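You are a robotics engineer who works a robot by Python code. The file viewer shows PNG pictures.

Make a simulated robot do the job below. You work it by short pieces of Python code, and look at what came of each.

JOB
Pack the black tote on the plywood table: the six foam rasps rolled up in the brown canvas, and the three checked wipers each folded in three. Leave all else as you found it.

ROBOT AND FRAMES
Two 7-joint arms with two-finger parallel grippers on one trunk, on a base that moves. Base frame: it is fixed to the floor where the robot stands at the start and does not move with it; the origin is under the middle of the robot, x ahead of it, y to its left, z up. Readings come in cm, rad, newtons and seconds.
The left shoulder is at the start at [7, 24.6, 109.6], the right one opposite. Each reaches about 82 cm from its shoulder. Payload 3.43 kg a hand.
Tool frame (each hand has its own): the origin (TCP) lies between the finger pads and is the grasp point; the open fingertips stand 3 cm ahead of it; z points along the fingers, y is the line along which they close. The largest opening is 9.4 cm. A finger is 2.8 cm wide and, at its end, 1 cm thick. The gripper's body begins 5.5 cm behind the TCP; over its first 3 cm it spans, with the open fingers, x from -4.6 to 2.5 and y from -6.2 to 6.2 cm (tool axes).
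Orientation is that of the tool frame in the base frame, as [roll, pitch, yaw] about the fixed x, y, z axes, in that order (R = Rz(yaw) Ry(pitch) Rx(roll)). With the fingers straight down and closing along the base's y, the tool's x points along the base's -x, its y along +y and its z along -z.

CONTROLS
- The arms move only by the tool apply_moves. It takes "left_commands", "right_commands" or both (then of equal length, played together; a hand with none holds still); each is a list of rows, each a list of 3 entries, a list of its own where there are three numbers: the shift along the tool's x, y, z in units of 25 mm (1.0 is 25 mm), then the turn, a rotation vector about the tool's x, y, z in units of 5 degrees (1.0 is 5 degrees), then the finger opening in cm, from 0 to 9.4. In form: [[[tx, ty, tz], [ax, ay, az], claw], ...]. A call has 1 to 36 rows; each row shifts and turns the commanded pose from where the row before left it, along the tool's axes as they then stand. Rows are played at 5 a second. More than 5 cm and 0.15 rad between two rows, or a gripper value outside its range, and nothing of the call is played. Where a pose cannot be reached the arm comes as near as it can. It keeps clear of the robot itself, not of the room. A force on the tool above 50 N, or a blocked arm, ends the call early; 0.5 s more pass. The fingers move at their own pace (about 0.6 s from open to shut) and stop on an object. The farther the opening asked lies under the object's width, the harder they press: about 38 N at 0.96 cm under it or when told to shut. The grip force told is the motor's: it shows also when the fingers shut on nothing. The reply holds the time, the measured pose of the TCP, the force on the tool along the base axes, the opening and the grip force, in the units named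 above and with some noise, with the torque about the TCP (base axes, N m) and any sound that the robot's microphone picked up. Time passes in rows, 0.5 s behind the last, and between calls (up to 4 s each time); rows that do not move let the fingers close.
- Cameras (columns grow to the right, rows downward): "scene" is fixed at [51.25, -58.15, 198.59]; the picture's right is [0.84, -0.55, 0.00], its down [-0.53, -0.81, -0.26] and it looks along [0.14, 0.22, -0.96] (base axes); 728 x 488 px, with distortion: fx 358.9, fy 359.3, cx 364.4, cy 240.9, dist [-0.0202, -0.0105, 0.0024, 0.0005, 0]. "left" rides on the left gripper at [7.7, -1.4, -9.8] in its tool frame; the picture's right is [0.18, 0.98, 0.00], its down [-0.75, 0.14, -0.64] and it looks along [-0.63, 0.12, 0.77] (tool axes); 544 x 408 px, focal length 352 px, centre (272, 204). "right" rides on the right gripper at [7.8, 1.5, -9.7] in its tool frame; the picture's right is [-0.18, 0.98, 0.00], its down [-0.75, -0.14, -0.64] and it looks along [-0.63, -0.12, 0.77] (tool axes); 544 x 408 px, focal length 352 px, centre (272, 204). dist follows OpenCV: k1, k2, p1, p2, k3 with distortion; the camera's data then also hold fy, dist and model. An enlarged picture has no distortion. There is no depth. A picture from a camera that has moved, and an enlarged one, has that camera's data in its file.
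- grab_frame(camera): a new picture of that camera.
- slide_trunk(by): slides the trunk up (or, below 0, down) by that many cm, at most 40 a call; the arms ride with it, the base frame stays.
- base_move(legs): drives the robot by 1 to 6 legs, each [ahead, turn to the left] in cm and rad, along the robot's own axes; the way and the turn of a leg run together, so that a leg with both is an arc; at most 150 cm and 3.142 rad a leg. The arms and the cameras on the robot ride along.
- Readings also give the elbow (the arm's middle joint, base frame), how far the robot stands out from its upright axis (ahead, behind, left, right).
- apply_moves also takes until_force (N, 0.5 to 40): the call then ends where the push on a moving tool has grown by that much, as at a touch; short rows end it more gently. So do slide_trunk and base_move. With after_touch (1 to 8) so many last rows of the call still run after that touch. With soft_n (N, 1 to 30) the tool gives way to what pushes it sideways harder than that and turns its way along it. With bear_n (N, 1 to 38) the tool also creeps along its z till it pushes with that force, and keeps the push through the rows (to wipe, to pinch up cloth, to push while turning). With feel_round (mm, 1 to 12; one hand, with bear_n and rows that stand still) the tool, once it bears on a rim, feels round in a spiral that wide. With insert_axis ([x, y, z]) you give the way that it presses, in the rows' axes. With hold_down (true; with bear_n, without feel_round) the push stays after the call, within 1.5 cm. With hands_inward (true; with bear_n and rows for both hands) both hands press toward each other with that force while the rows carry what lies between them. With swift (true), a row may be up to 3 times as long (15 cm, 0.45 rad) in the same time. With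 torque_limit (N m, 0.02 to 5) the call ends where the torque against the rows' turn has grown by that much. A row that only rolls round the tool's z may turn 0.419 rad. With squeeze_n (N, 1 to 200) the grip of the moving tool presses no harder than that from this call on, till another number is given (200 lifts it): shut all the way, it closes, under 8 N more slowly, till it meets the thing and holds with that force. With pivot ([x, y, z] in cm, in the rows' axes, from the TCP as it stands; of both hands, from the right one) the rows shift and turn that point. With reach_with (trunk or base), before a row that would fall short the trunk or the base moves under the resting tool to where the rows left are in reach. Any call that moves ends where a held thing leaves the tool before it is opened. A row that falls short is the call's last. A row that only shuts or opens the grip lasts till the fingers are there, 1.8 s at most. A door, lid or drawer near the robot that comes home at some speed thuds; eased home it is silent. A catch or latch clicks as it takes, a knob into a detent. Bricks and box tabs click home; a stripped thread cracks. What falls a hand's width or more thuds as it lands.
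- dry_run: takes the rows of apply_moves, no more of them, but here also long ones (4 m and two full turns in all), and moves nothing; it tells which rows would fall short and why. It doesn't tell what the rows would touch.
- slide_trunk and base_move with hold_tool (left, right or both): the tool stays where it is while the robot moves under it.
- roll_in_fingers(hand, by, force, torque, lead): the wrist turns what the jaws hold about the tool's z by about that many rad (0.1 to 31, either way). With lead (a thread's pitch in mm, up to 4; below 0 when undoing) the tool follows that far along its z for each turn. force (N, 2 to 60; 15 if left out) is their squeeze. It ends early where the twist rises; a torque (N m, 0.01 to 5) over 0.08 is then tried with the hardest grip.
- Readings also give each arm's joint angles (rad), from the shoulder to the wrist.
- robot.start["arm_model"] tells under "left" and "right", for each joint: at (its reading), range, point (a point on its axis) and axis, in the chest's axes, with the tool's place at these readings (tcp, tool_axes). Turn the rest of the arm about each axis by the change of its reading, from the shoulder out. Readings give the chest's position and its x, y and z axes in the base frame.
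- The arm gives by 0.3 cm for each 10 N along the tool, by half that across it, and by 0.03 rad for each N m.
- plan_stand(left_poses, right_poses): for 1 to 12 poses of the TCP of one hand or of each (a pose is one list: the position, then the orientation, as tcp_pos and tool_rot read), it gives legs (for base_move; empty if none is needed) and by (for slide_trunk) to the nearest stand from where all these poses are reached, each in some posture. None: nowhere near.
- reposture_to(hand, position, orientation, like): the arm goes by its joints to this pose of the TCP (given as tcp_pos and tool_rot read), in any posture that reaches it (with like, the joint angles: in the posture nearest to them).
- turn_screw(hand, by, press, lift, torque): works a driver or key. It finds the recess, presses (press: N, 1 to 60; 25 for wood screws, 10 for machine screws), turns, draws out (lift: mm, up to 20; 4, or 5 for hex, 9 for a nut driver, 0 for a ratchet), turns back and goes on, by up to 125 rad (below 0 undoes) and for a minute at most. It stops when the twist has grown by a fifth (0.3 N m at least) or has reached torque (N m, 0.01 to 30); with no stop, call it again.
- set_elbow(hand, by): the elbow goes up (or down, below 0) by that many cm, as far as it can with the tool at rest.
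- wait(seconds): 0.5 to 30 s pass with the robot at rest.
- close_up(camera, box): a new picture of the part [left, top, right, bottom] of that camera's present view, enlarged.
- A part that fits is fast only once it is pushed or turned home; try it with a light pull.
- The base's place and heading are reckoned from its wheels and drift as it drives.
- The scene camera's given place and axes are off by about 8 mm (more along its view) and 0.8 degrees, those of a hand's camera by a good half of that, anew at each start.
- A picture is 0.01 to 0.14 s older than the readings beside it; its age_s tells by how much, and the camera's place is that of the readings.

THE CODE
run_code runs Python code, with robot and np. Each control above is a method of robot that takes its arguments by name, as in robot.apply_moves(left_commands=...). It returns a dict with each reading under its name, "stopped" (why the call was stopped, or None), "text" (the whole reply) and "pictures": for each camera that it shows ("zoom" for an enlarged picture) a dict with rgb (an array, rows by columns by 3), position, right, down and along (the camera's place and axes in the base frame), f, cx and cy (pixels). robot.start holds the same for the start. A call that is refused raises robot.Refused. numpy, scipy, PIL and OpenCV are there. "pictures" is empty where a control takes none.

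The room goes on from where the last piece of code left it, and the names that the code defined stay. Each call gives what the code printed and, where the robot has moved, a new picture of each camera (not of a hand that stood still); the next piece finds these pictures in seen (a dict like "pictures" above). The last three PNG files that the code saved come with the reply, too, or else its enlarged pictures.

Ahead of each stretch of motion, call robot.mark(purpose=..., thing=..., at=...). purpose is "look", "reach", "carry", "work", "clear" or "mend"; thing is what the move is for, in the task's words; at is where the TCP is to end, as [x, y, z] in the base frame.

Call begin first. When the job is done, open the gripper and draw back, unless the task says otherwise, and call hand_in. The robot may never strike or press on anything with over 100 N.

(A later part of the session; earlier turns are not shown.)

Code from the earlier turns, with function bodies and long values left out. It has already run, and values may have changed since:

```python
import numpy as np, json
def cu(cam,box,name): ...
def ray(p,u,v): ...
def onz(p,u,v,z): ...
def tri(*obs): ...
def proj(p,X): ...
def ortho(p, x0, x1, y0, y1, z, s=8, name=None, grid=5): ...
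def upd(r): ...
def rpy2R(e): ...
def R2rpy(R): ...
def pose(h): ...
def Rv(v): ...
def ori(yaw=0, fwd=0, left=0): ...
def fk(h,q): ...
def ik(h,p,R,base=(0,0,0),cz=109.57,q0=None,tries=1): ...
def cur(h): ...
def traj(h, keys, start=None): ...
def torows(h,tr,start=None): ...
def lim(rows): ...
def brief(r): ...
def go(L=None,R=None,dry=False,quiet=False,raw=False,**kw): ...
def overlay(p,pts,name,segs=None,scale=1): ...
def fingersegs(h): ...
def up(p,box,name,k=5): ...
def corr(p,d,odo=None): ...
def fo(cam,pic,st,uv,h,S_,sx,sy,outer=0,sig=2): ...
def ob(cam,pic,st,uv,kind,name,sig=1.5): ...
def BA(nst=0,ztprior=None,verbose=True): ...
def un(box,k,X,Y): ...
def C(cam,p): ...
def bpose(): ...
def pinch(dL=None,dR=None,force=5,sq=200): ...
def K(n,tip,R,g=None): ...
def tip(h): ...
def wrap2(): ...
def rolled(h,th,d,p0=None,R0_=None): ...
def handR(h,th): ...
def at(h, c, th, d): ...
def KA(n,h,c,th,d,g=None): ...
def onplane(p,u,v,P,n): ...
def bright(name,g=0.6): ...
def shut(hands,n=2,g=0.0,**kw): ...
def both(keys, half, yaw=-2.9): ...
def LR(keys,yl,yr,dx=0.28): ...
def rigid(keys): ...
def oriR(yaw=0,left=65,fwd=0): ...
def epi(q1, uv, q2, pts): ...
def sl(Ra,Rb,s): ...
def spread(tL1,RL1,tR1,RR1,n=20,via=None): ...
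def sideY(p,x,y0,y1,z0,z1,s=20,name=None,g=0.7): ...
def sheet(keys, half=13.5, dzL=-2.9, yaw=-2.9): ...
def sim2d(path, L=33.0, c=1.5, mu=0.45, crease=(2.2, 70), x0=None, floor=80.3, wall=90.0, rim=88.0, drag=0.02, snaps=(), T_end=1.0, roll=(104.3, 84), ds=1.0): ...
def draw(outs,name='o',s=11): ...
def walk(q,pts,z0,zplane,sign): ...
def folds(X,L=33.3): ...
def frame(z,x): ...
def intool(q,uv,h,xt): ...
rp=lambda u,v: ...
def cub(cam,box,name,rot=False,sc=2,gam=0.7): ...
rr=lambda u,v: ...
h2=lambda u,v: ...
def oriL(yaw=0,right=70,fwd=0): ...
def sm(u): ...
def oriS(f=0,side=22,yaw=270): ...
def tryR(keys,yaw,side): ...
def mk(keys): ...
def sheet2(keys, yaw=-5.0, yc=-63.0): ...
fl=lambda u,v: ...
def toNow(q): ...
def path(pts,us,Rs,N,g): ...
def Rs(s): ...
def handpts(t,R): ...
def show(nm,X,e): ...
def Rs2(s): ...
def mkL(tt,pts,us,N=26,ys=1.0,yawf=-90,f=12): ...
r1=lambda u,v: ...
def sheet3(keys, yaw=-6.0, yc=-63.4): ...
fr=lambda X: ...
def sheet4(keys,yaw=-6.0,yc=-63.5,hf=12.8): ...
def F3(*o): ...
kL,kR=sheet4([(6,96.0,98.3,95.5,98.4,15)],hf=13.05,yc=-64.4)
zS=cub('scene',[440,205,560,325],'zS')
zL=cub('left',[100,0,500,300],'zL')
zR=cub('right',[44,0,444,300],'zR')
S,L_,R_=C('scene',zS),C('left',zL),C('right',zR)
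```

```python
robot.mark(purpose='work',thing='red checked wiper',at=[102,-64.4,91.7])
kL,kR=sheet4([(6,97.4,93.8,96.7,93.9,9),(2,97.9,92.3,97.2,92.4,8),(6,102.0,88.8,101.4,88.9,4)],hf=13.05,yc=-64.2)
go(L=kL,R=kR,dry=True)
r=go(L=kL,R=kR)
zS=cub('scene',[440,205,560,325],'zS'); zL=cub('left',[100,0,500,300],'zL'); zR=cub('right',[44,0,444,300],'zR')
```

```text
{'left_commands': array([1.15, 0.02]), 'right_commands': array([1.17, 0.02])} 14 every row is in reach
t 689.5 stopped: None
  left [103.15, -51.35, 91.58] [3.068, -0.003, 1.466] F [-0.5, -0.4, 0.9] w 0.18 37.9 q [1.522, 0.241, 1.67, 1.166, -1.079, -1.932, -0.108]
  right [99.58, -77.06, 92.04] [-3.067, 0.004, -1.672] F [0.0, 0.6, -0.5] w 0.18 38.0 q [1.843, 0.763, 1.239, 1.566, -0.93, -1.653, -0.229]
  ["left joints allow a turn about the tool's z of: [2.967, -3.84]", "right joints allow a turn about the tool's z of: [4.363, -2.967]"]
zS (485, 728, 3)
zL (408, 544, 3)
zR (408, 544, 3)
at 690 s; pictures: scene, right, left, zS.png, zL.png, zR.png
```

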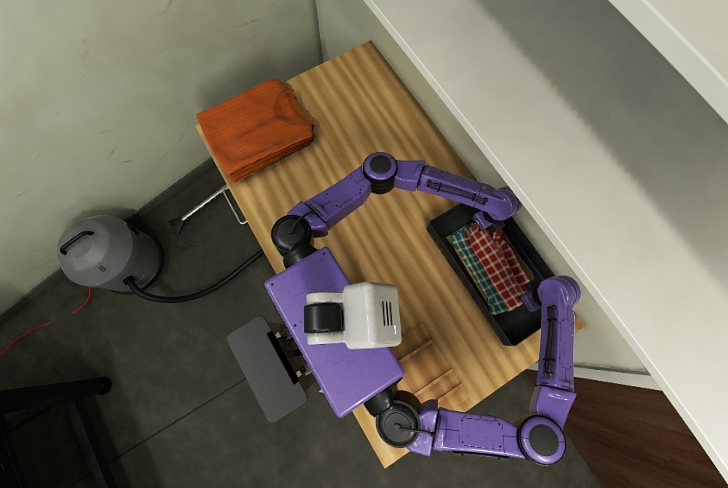

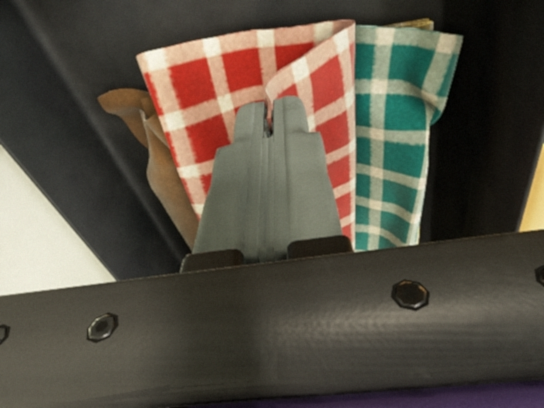

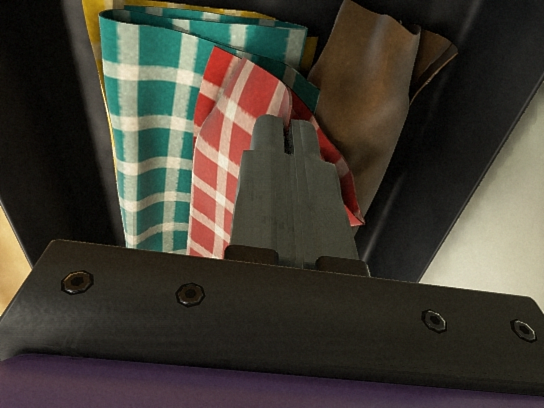

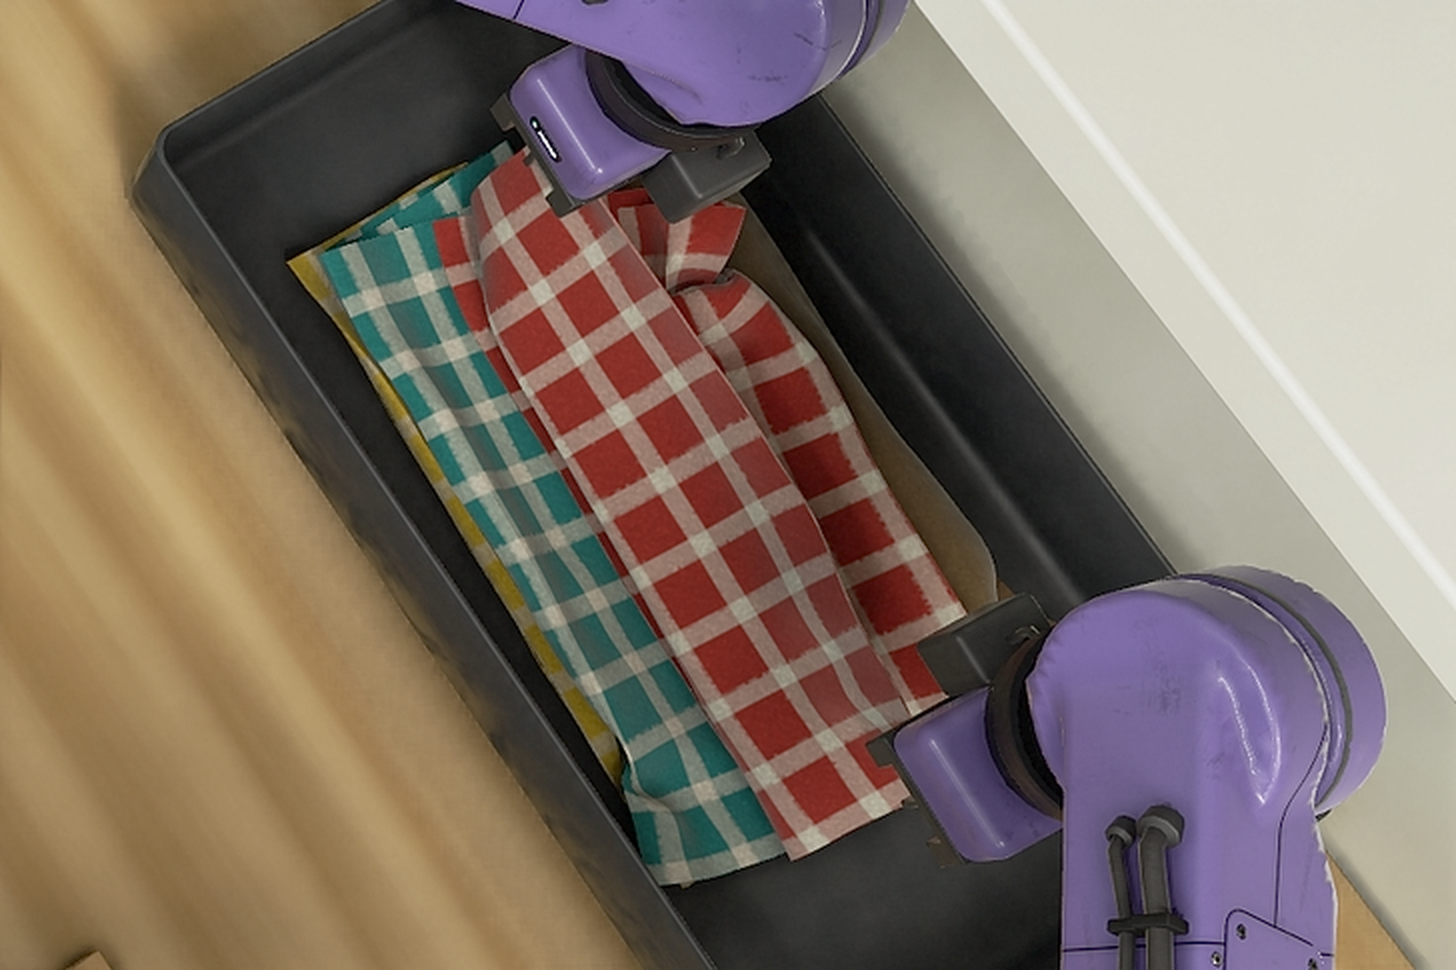

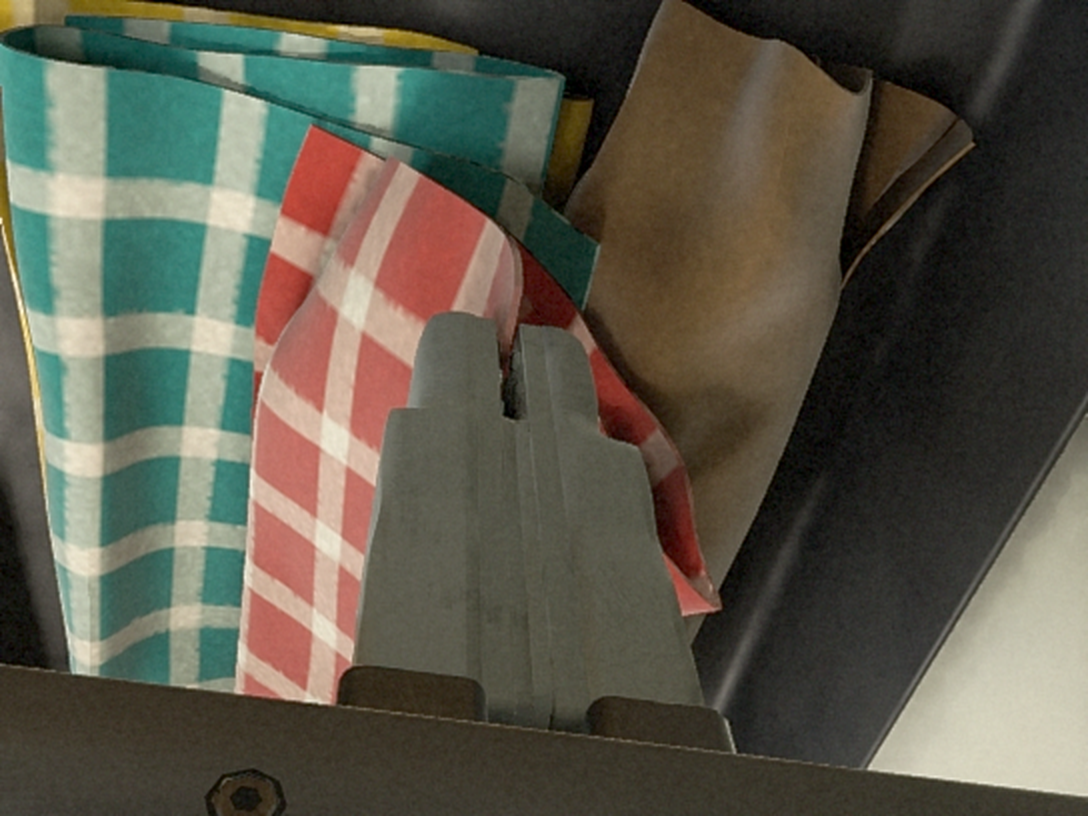

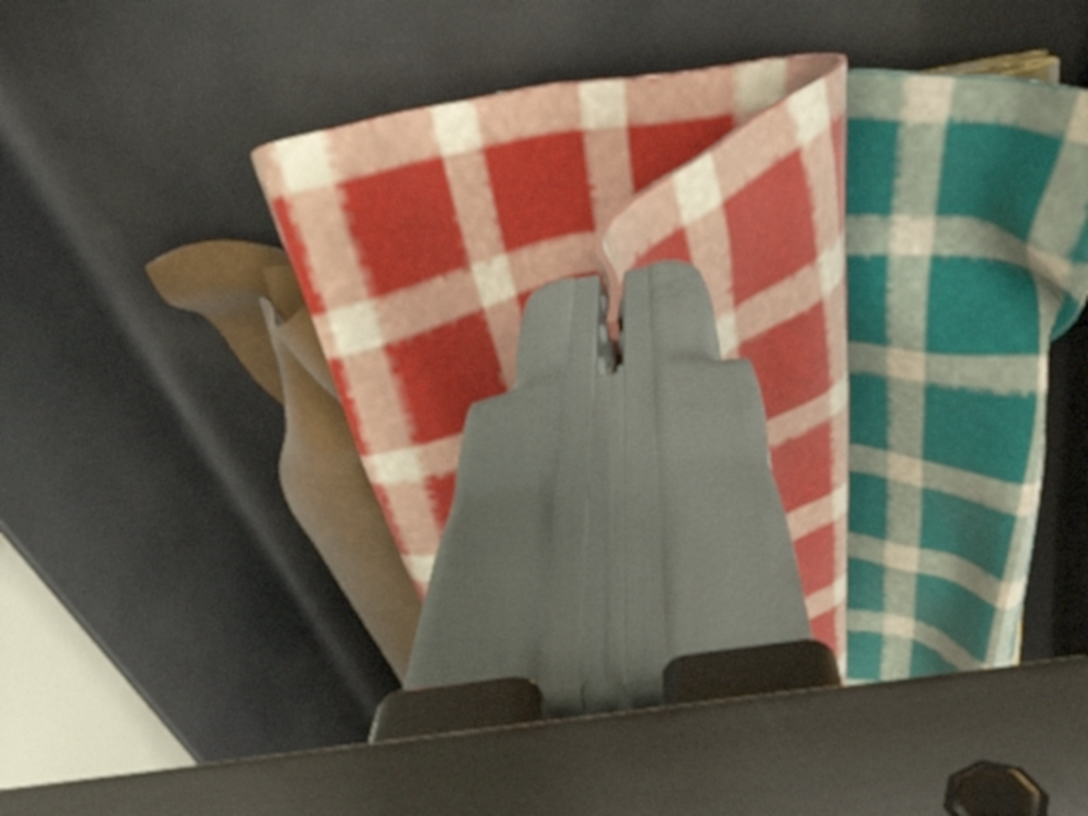

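```python
S,L_,R_=C('scene',zS),C('left',zL),C('right',zR)
print('near fold R corner',F3((S,*h2(792,860)),(R_,*h2(846,56))))
print('s24.5 row1',F3((S,*h2(803,842)),(R_,*h2(808,113))))
print('s27 row1',F3((S,*h2(875,805)),(R_,*h2(697,187))))
print('s27 row2',F3((S,*h2(830,742)),(R_,*h2(722,335))))
print('s13 row3',F3((S,*h2(950,612)),(R_,*h2(395,465))))
print('s13 row4',F3((S,*h2(908,548)),(R_,*h2(425,568))))
print('s16 row2 ray', [fr(onz(R_,*h2(492,280),z)) for z in (83,84,85)])
print('near fold L corner',F3((S,*h2(472,192)),(L_,*h2(392,158))))
print('L s24 row10',F3((S,*h2(497,225)),(L_,*h2(355,300))))
print('L s24 row9',F3((S,*h2(540,292)),(L_,*h2(335,440))),F3((S,*h2(540,292)),(L_,*h2(355,300))))
print('L fold corner',F3((S,*h2(746,208)),(L_,*h2(720,608))))
print(fr(tip('left')),fr(tip('right')))
```

```text
near fold R corner ([97.5, -15.1, 82.6], [0.03, 0.03])
s24.5 row1 ([98.2, -14.6, 83.2], [0.17, 0.17])
s27 row1 ([100.2, -14.7, 86.0], [0.0, 0.0])
s27 row2 ([100.2, -11.9, 85.6], [0.02, 0.02])
s13 row3 ([107.2, -10.6, 85.5], [0.13, 0.13])
s13 row4 ([107.4, -7.8, 85.3], [0.01, 0.01])
s16 row2 ray [array([104.7, -12.9,  83. ]), array([104.4, -13.3,  84. ]), array([104.1, -13.7,  85. ])]
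near fold L corner ([100.5, 13.7, 83.2], [0.19, 0.19])
L s24 row10 ([100.0, 11.8, 84.9], [0.08, 0.08])
L s24 row9 ([100.0, 8.6, 84.8], [0.16, 0.16]) ([100.9, 9.3, 81.1], [0.99, 0.99])
L fold corner ([108.2, 6.6, 87.5], [0.15, 0.15])
[102.1  12.   88.6] [101.2 -13.6  89. ]
at 690 s; pictures: none, as the robot has not moved
```

```python
keys=[(6,106.4,86.6,104.4,86.8,-15),(3,106.4,86.6,104.4,86.8,-15,2.2)]
kL,kR=sheet4(keys,hf=13.05,yc=-64.2)
go(L=kL,R=kR,dry=True)
```

```text
{'left_commands': array([1.34, 0.06]), 'right_commands': array([1.04, 0.06])} 9 left hand would fall short: row 4, 5, 6 (row 4: the arm is stretched; short by 0.5 cm and 0.017 rad; no clear posture reaches the last pose from here; it does with the base 10.0 cm ahead and 0.0 to the left; it does with the tool turned by [-0.052, -0.524, 0.0] rad about the base axes; with reach_with the robot looks for a place from which the rows are in reach)
at 690 s; pictures: scene
```

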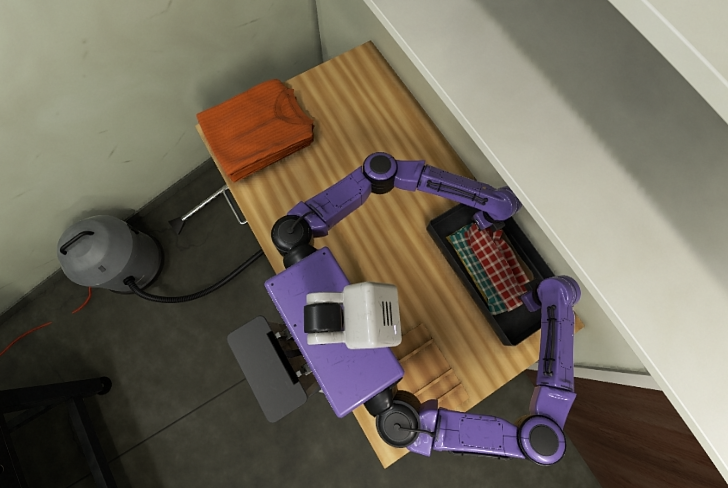

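```python
Qz=Rv([0,0,np.radians(-6)])
def lastkeys(xl,zl,fl,sl,xr=104.4,zr=86.8,fr_=-15):
    kL,kR=sheet4([(6,xl,zl,xr,zr,fr_),(3,xl,zl,xr,zr,fr_,2.2)],hf=13.05,yc=-64.2)
    t=kL[0][1]+3*kL[0][2][:,2]; RL=Qz@ori(-90,fl,sl)
    return [K(6,t,RL),K(3,t,RL,2.2)],kR
for a in ((106.2,86.5,-6,0),(106.2,86.5,-3,0),(106.2,86.5,-7,-6),(106.2,86.5,0,0)):
    kL,kR=lastkeys(*a); print(a); go(L=kL,R=kR,dry=True)
```

```text
(106.2, 86.5, -6, 0)
{'left_commands': array([1.2 , 0.03]), 'right_commands': array([1.04, 0.06])} 9 every row is in reach
(106.2, 86.5, -3, 0)
{'left_commands': array([1.17, 0.02]), 'right_commands': array([1.04, 0.06])} 9 every row is in reach
(106.2, 86.5, -7, -6)
{'left_commands': array([1.22, 0.04]), 'right_commands': array([1.04, 0.06])} 9 every row is in reach
(106.2, 86.5, 0, 0)
{'left_commands': array([1.14, 0.01]), 'right_commands': array([1.04, 0.06])} 9 every row is in reach
at 690 s; pictures: scene
```

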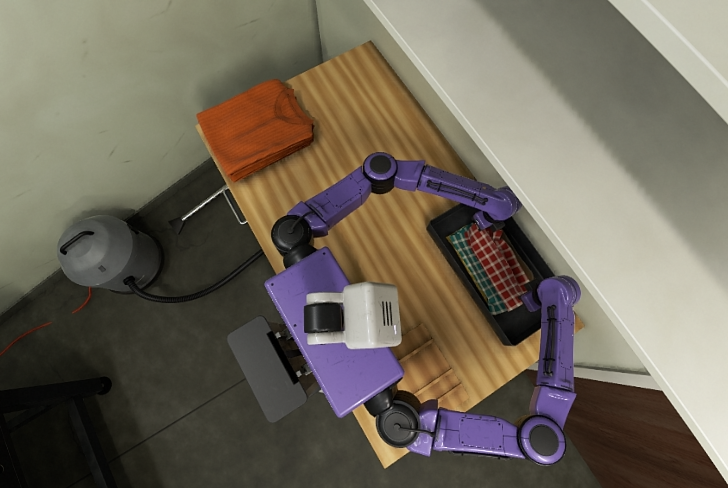

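```python
robot.mark(purpose='work',thing='red checked wiper',at=[105.8,-64.2,89.6])
kL,kR=lastkeys(106.2,86.5,-6,0)
r=go(L=kL[:1],R=kR[:1])
zS=cub('scene',[440,205,560,325],'zS'); zL=cub('left',[100,0,500,300],'zL'); zR=cub('right',[44,0,444,300],'zR')
```

```text
t 691.6 stopped: None
  left [107.65, -51.48, 89.35] [-3.049, 0.0, 1.466] F [-0.8, -0.2, 0.6] w 0.18 38.0 q [1.532, -0.244, 1.691, 0.183, -1.002, -2.018, -0.555]
  right [103.55, -77.06, 89.83] [2.88, 0.0, -1.672] F [0.1, 0.9, -0.1] w 0.18 37.7 q [1.707, 0.415, 1.213, 0.901, -0.483, -2.016, -0.389]
  ["left joints allow a turn about the tool's z of: [2.443, -3.491]", "right joints allow a turn about the tool's z of: [3.84, -3.142]"]
zS (485, 728, 3)
zL (408, 544, 3)
zR (408, 544, 3)
at 692 s; pictures: scene, right, left, zS.png, zL.png, zR.png
```

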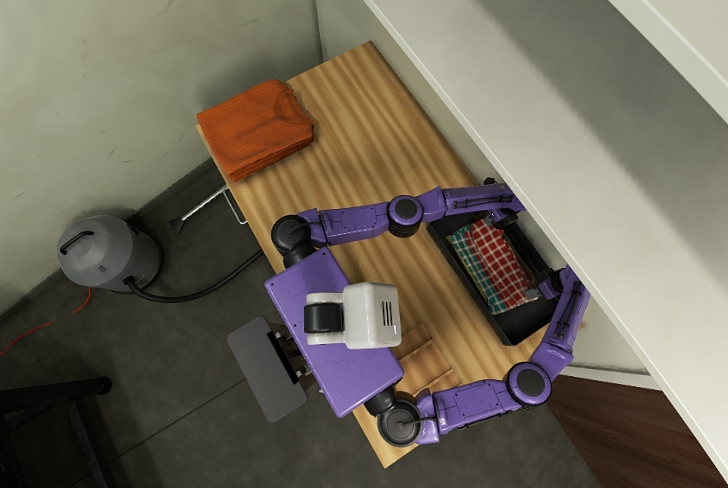

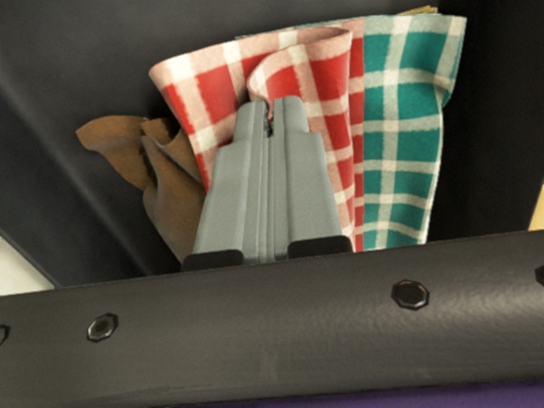

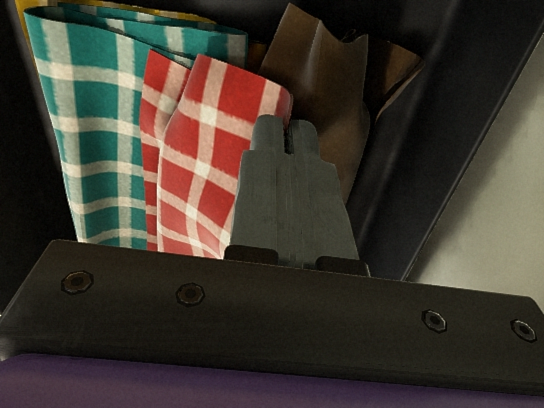

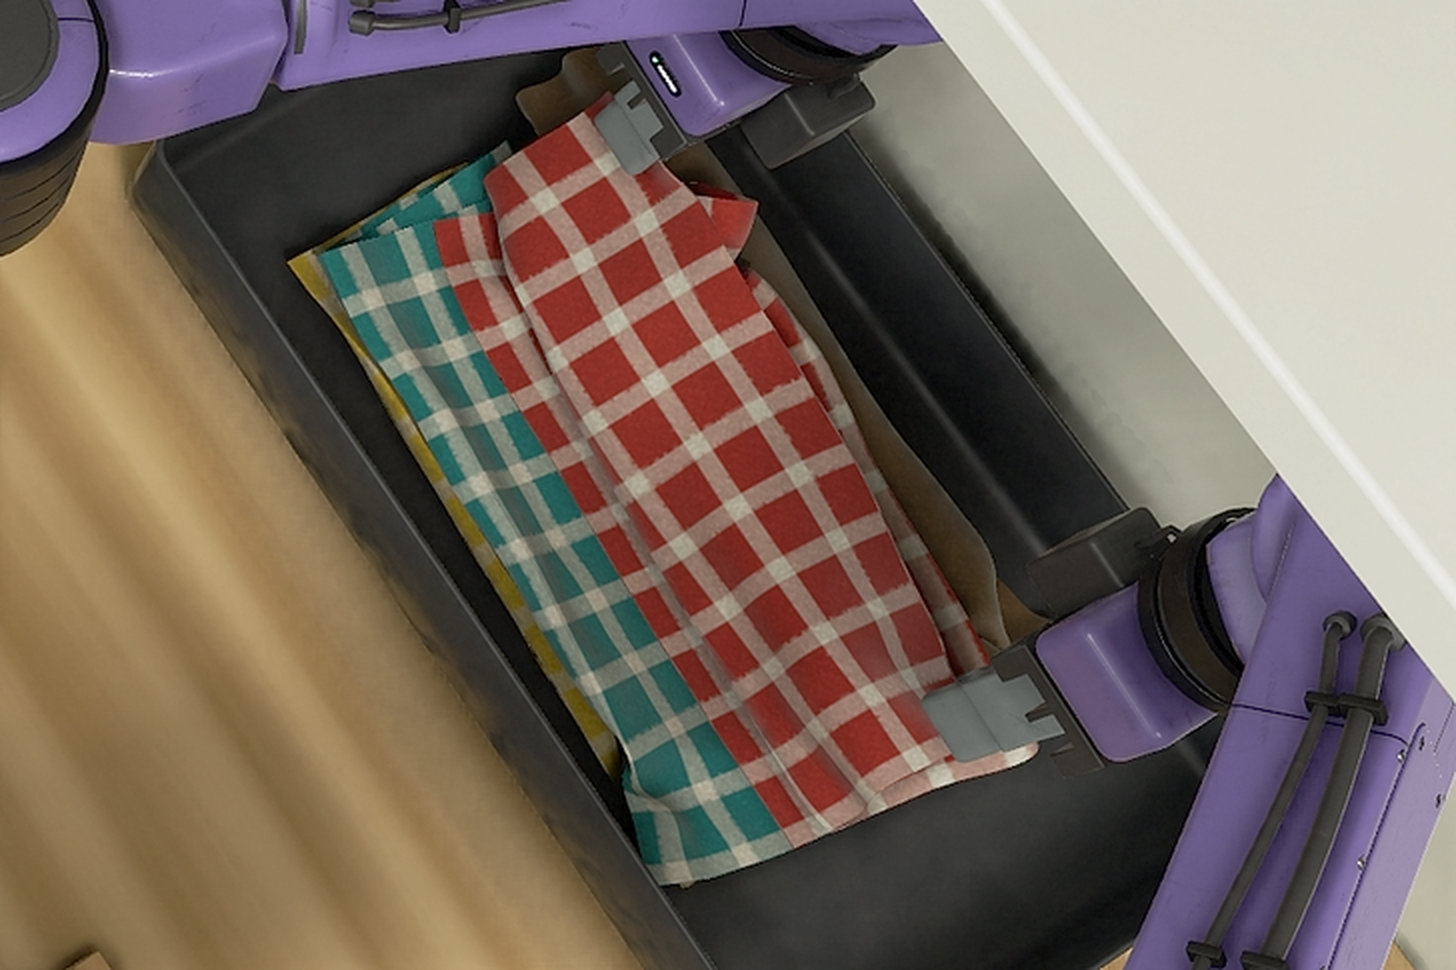

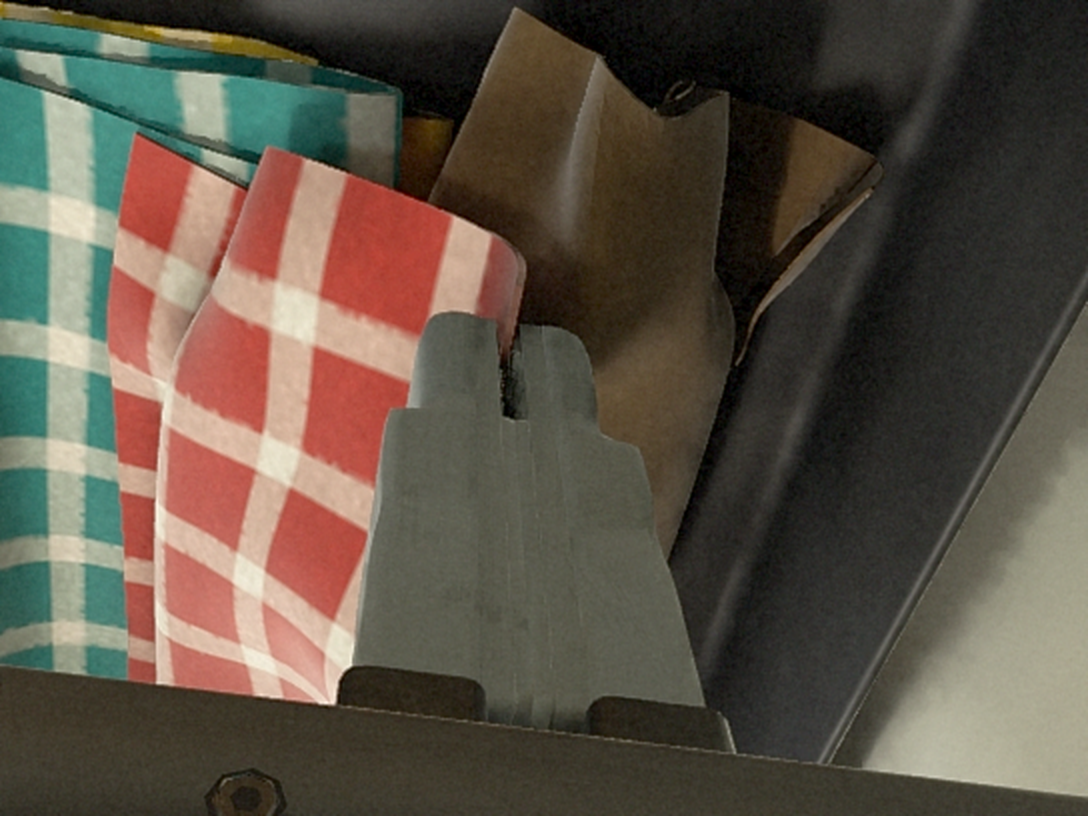

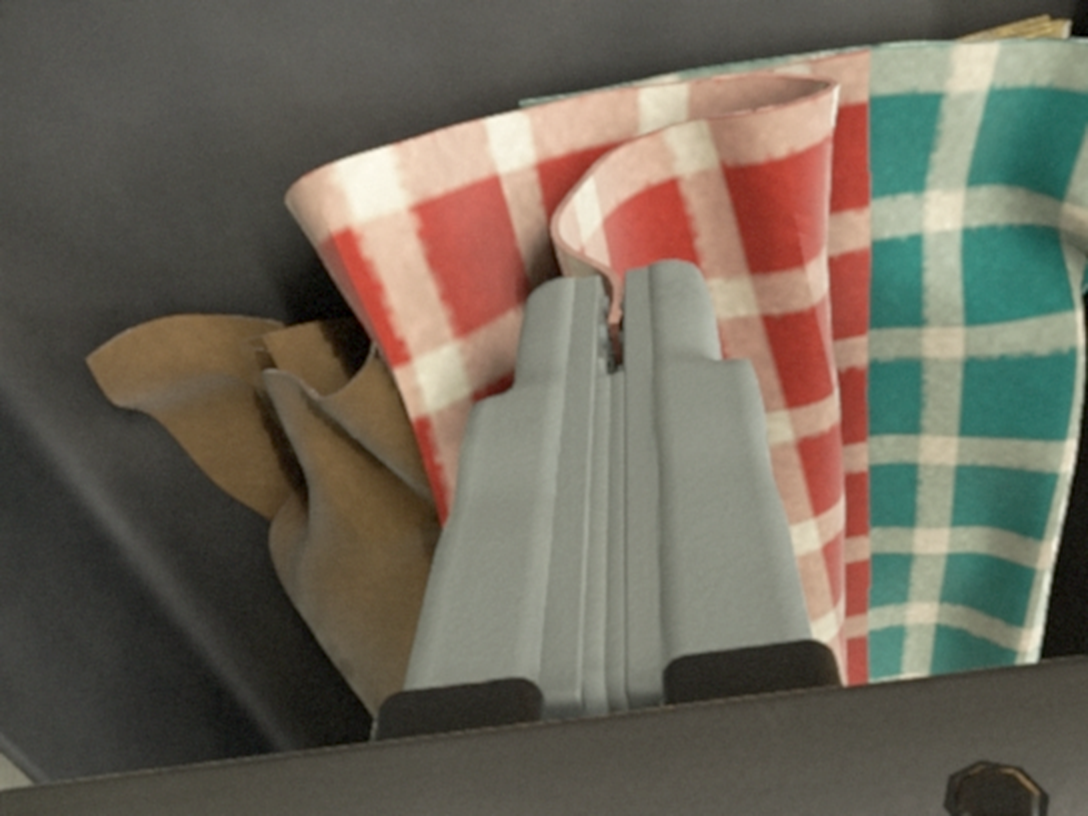

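```python
robot.mark(purpose='clear',thing='red checked wiper',at=[100,-64.2,105])
tl,tr=tip('left'),tip('right')
ex=Qz@np.array([1,0,0.]); ey=Qz@np.array([0,1,0.]); ez=np.array([0,0,1.])
kL=[K(3,tl+0.2*ez,Qz@ori(-90,-5),2.2),K(3,tl+0.3*ex+4.5*ez,Qz@ori(-90,0),2.6),K(6,tl-5*ex+4*ey+16*ez,Qz@ori(-90,6),3.5)]
kR=[K(3,tr+0.8*ex+0.4*ez,Qz@ori(90,-15),2.2),K(3,tr+1.4*ex+4.5*ez,Qz@ori(90,-10),2.6),K(6,tr-4*ex-5*ey+16*ez,Qz@ori(90,4),3.5)]
go(L=kL,R=kR,dry=True)
```

```text
{'left_commands': array([2.83, 0.03]), 'right_commands': array([2.98, 0.04])} 12 every row is in reach
at 692 s; pictures: scene
```

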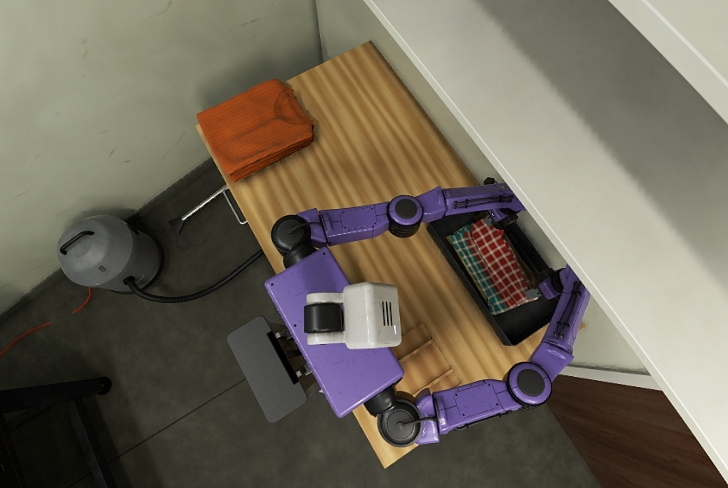

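```python
r=go(L=kL,R=kR)
zS=cub('scene',[440,205,560,325],'zS'); zL=cub('left',[100,0,500,300],'zL'); zR=cub('right',[44,0,444,300],'zR')
```

```text
t 694.6 stopped: None
  left [102.1, -47.0, 105.16] [3.028, 0.0, 1.466] F [-0.1, -0.4, 0.8] w 3.48 0.0 q [1.744, 0.365, 1.735, 1.26, -0.799, -2.189, 0.021]
  right [97.81, -81.45, 106.01] [-3.07, -0.002, -1.674] F [0.4, 0.0, -0.3] w 3.48 0.1 q [2.124, 0.834, 1.241, 1.531, -0.606, -1.991, -0.185]
  ["left joints allow a turn about the tool's z of: [3.316, -4.014]", "right joints allow a turn about the tool's z of: [4.363, -3.491]"]
zS (485, 728, 3)
zL (408, 544, 3)
zR (408, 544, 3)
at 695 s; pictures: scene, right, left, zS.png, zL.png, zR.png
```

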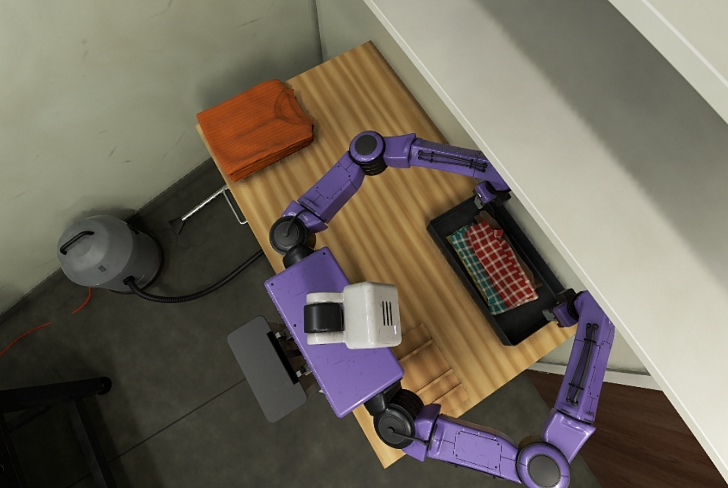

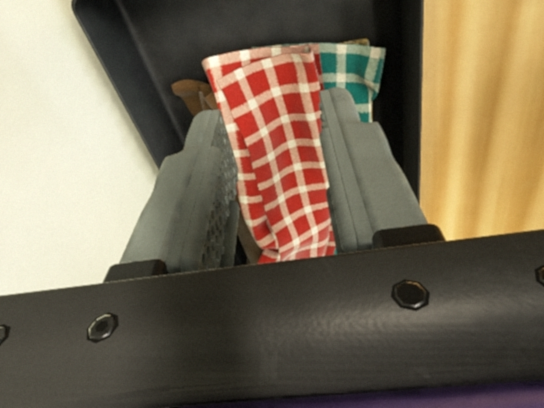

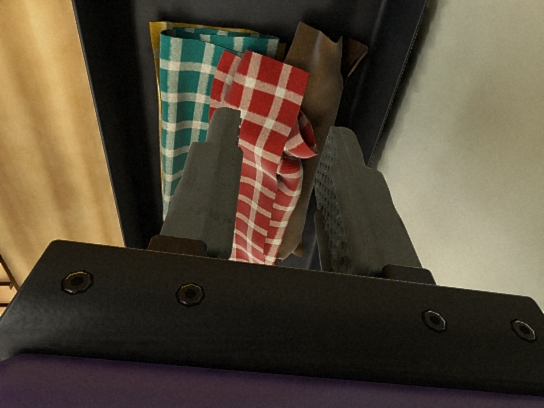

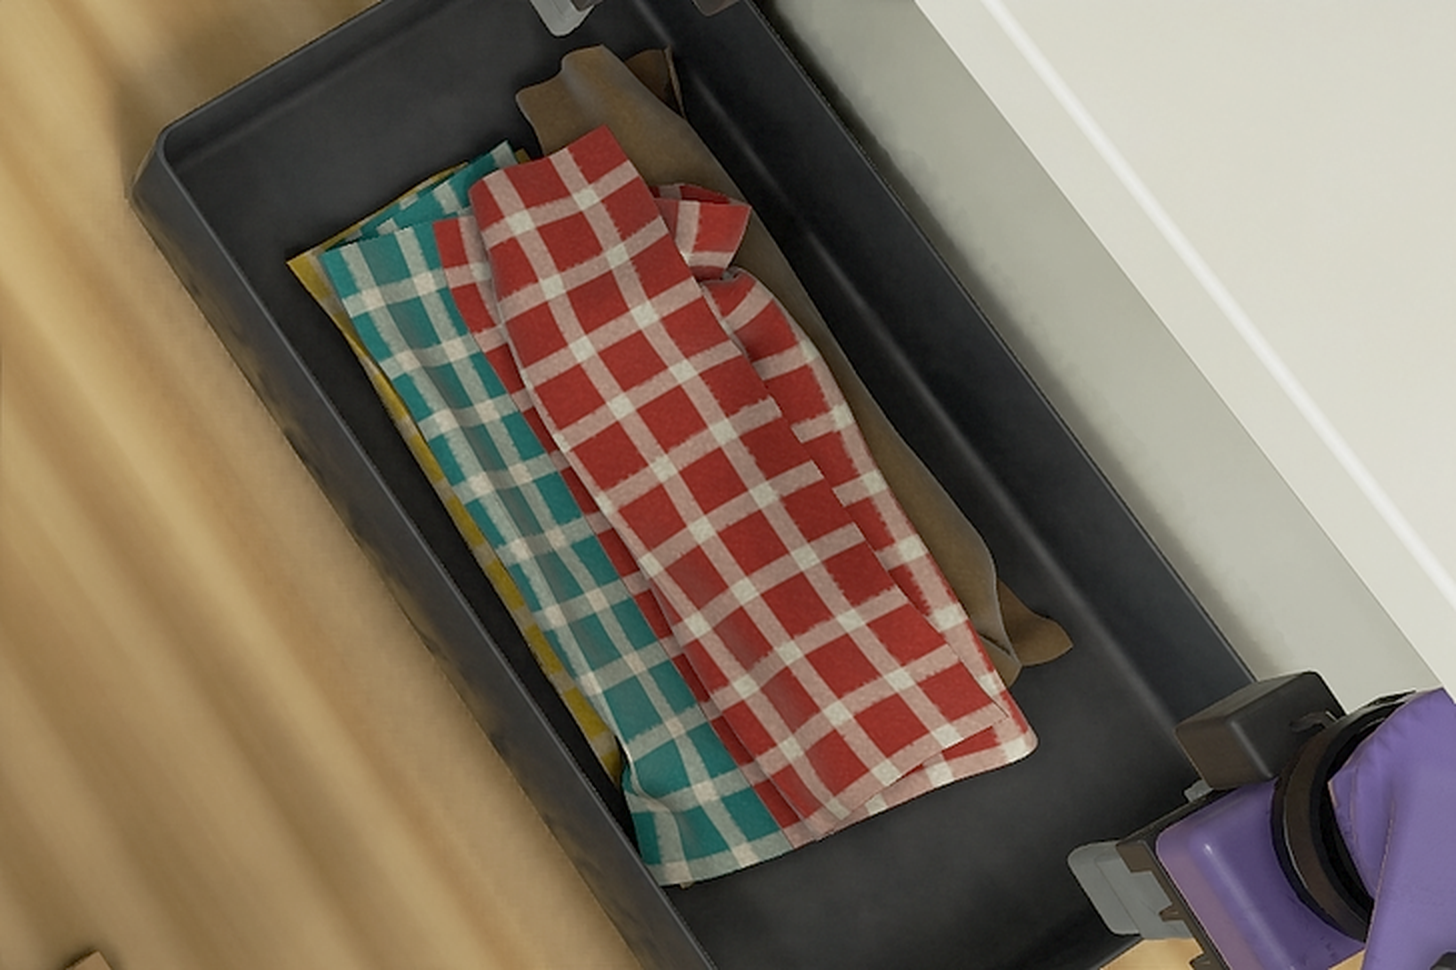

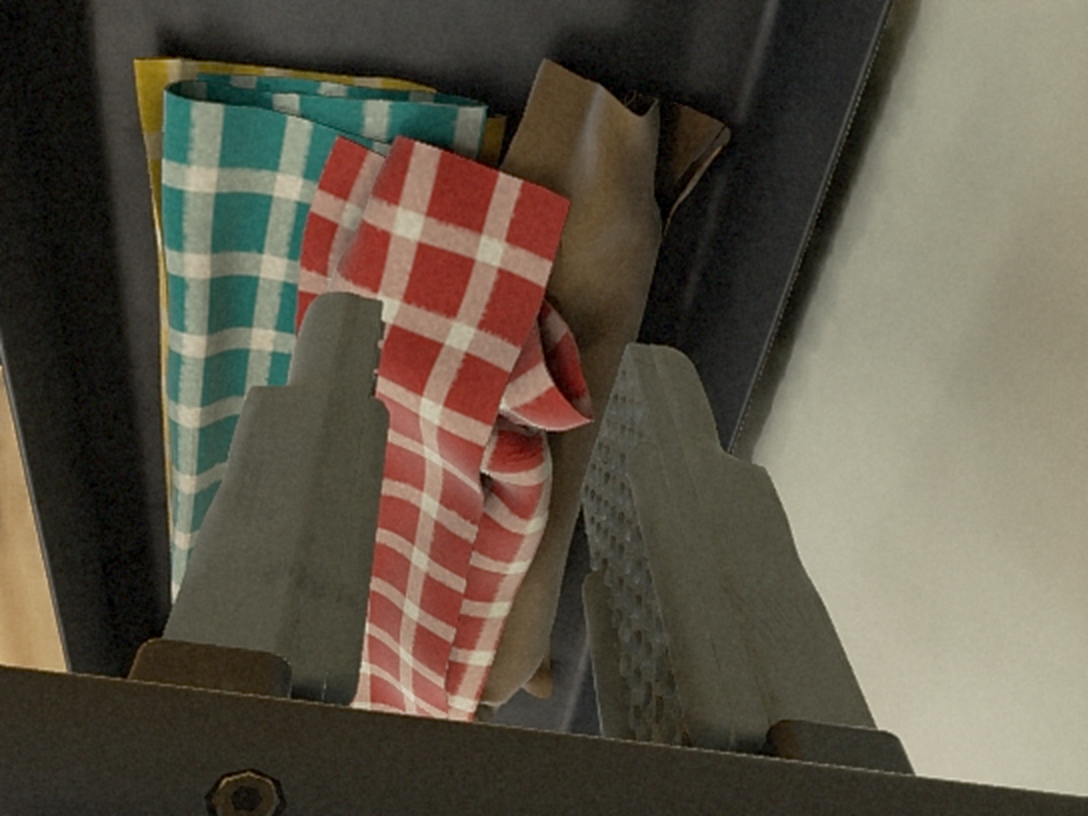

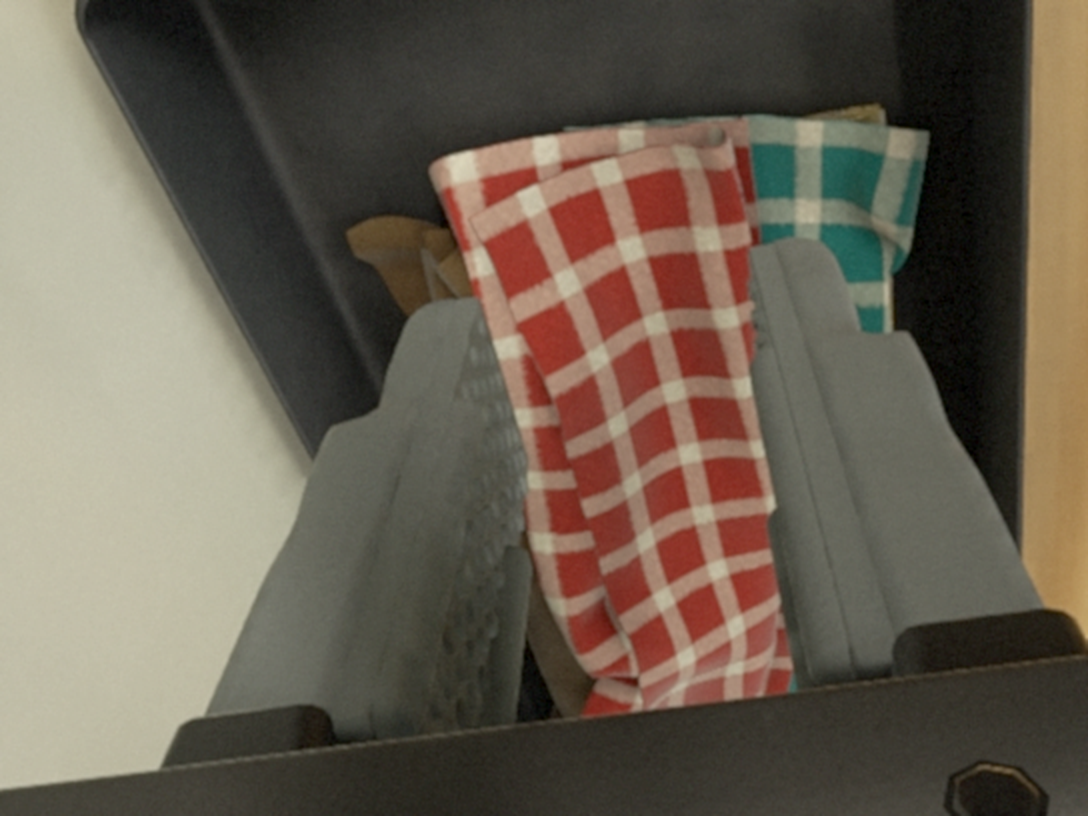

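```python
zS2=cub('scene',[470,212,520,250],'zS2'); zL2=cub('left',[190,30,370,200],'zL2')
S,L_,R_=C('scene',zS),C('left',zL),C('right',zR)
for n,a,b in (('top corner L',(608,126),(571,199)),('nearfold L',(472,188),(397,137)),('free L',(435,223),(338,137)),('horn',(751,207),(593,421)),('top s27 r10',(590,198),(490,250)),('top s24 r10',(518,223),(408,224)),('top s27 r9',(617,257),(461,337)),('top s27 r8',(647,314),(432,412))):
    print(n,F3((S,*h2(*a)),(L_,*h2(*b))))
for n,a,b in (('top corner R',(1007,714),(472,216)),('free R',(790,847),(747,118)),('farfold R',(1037,748),(431,168)),('top s30 r2',(901,678),(567,283)),('top s27 r2',(840,714),(628,249)),('top s24 r2',(790,748),(707,238)),('top s30 r4',(808,557),(618,427)),('top s27 r4',(744,590),(677,390))):
    print(n,F3((S,*h2(*a)),(R_,*h2(*b))))
```

```text
zS2 (485, 728, 3)
zL2 (408, 544, 3)
top corner L ([106.7, 12.7, 84.1], [0.26, 0.26])
nearfold L ([100.9, 13.9, 82.6], [0.24, 0.24])
free L ([99.0, 13.6, 81.8], [0.21, 0.21])
horn ([108.3, 6.6, 87.6], [0.16, 0.16])
top s27 r10 ([104.5, 10.7, 83.7], [0.27, 0.27])
top s24 r10 ([101.4, 11.5, 83.5], [0.14, 0.14])
top s27 r9 ([103.8, 8.0, 84.6], [0.15, 0.15])
top s27 r8 ([103.1, 5.5, 85.5], [0.17, 0.17])
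top corner R ([107.1, -15.0, 85.2], [0.11, 0.11])
free R ([98.0, -14.7, 82.0], [0.04, 0.04])
farfold R ([107.8, -16.7, 84.8], [0.13, 0.13])
top s30 r2 ([104.7, -11.7, 84.3], [0.03, 0.03])
top s27 r2 ([102.5, -11.7, 82.6], [0.04, 0.04])
top s24 r2 ([99.7, -11.6, 83.1], [0.02, 0.02])
top s30 r4 ([103.9, -5.9, 84.6], [0.03, 0.03])
top s27 r4 ([101.8, -5.8, 82.6], [0.07, 0.07])
at 695 s; pictures: zS2.png, zL2.png
```

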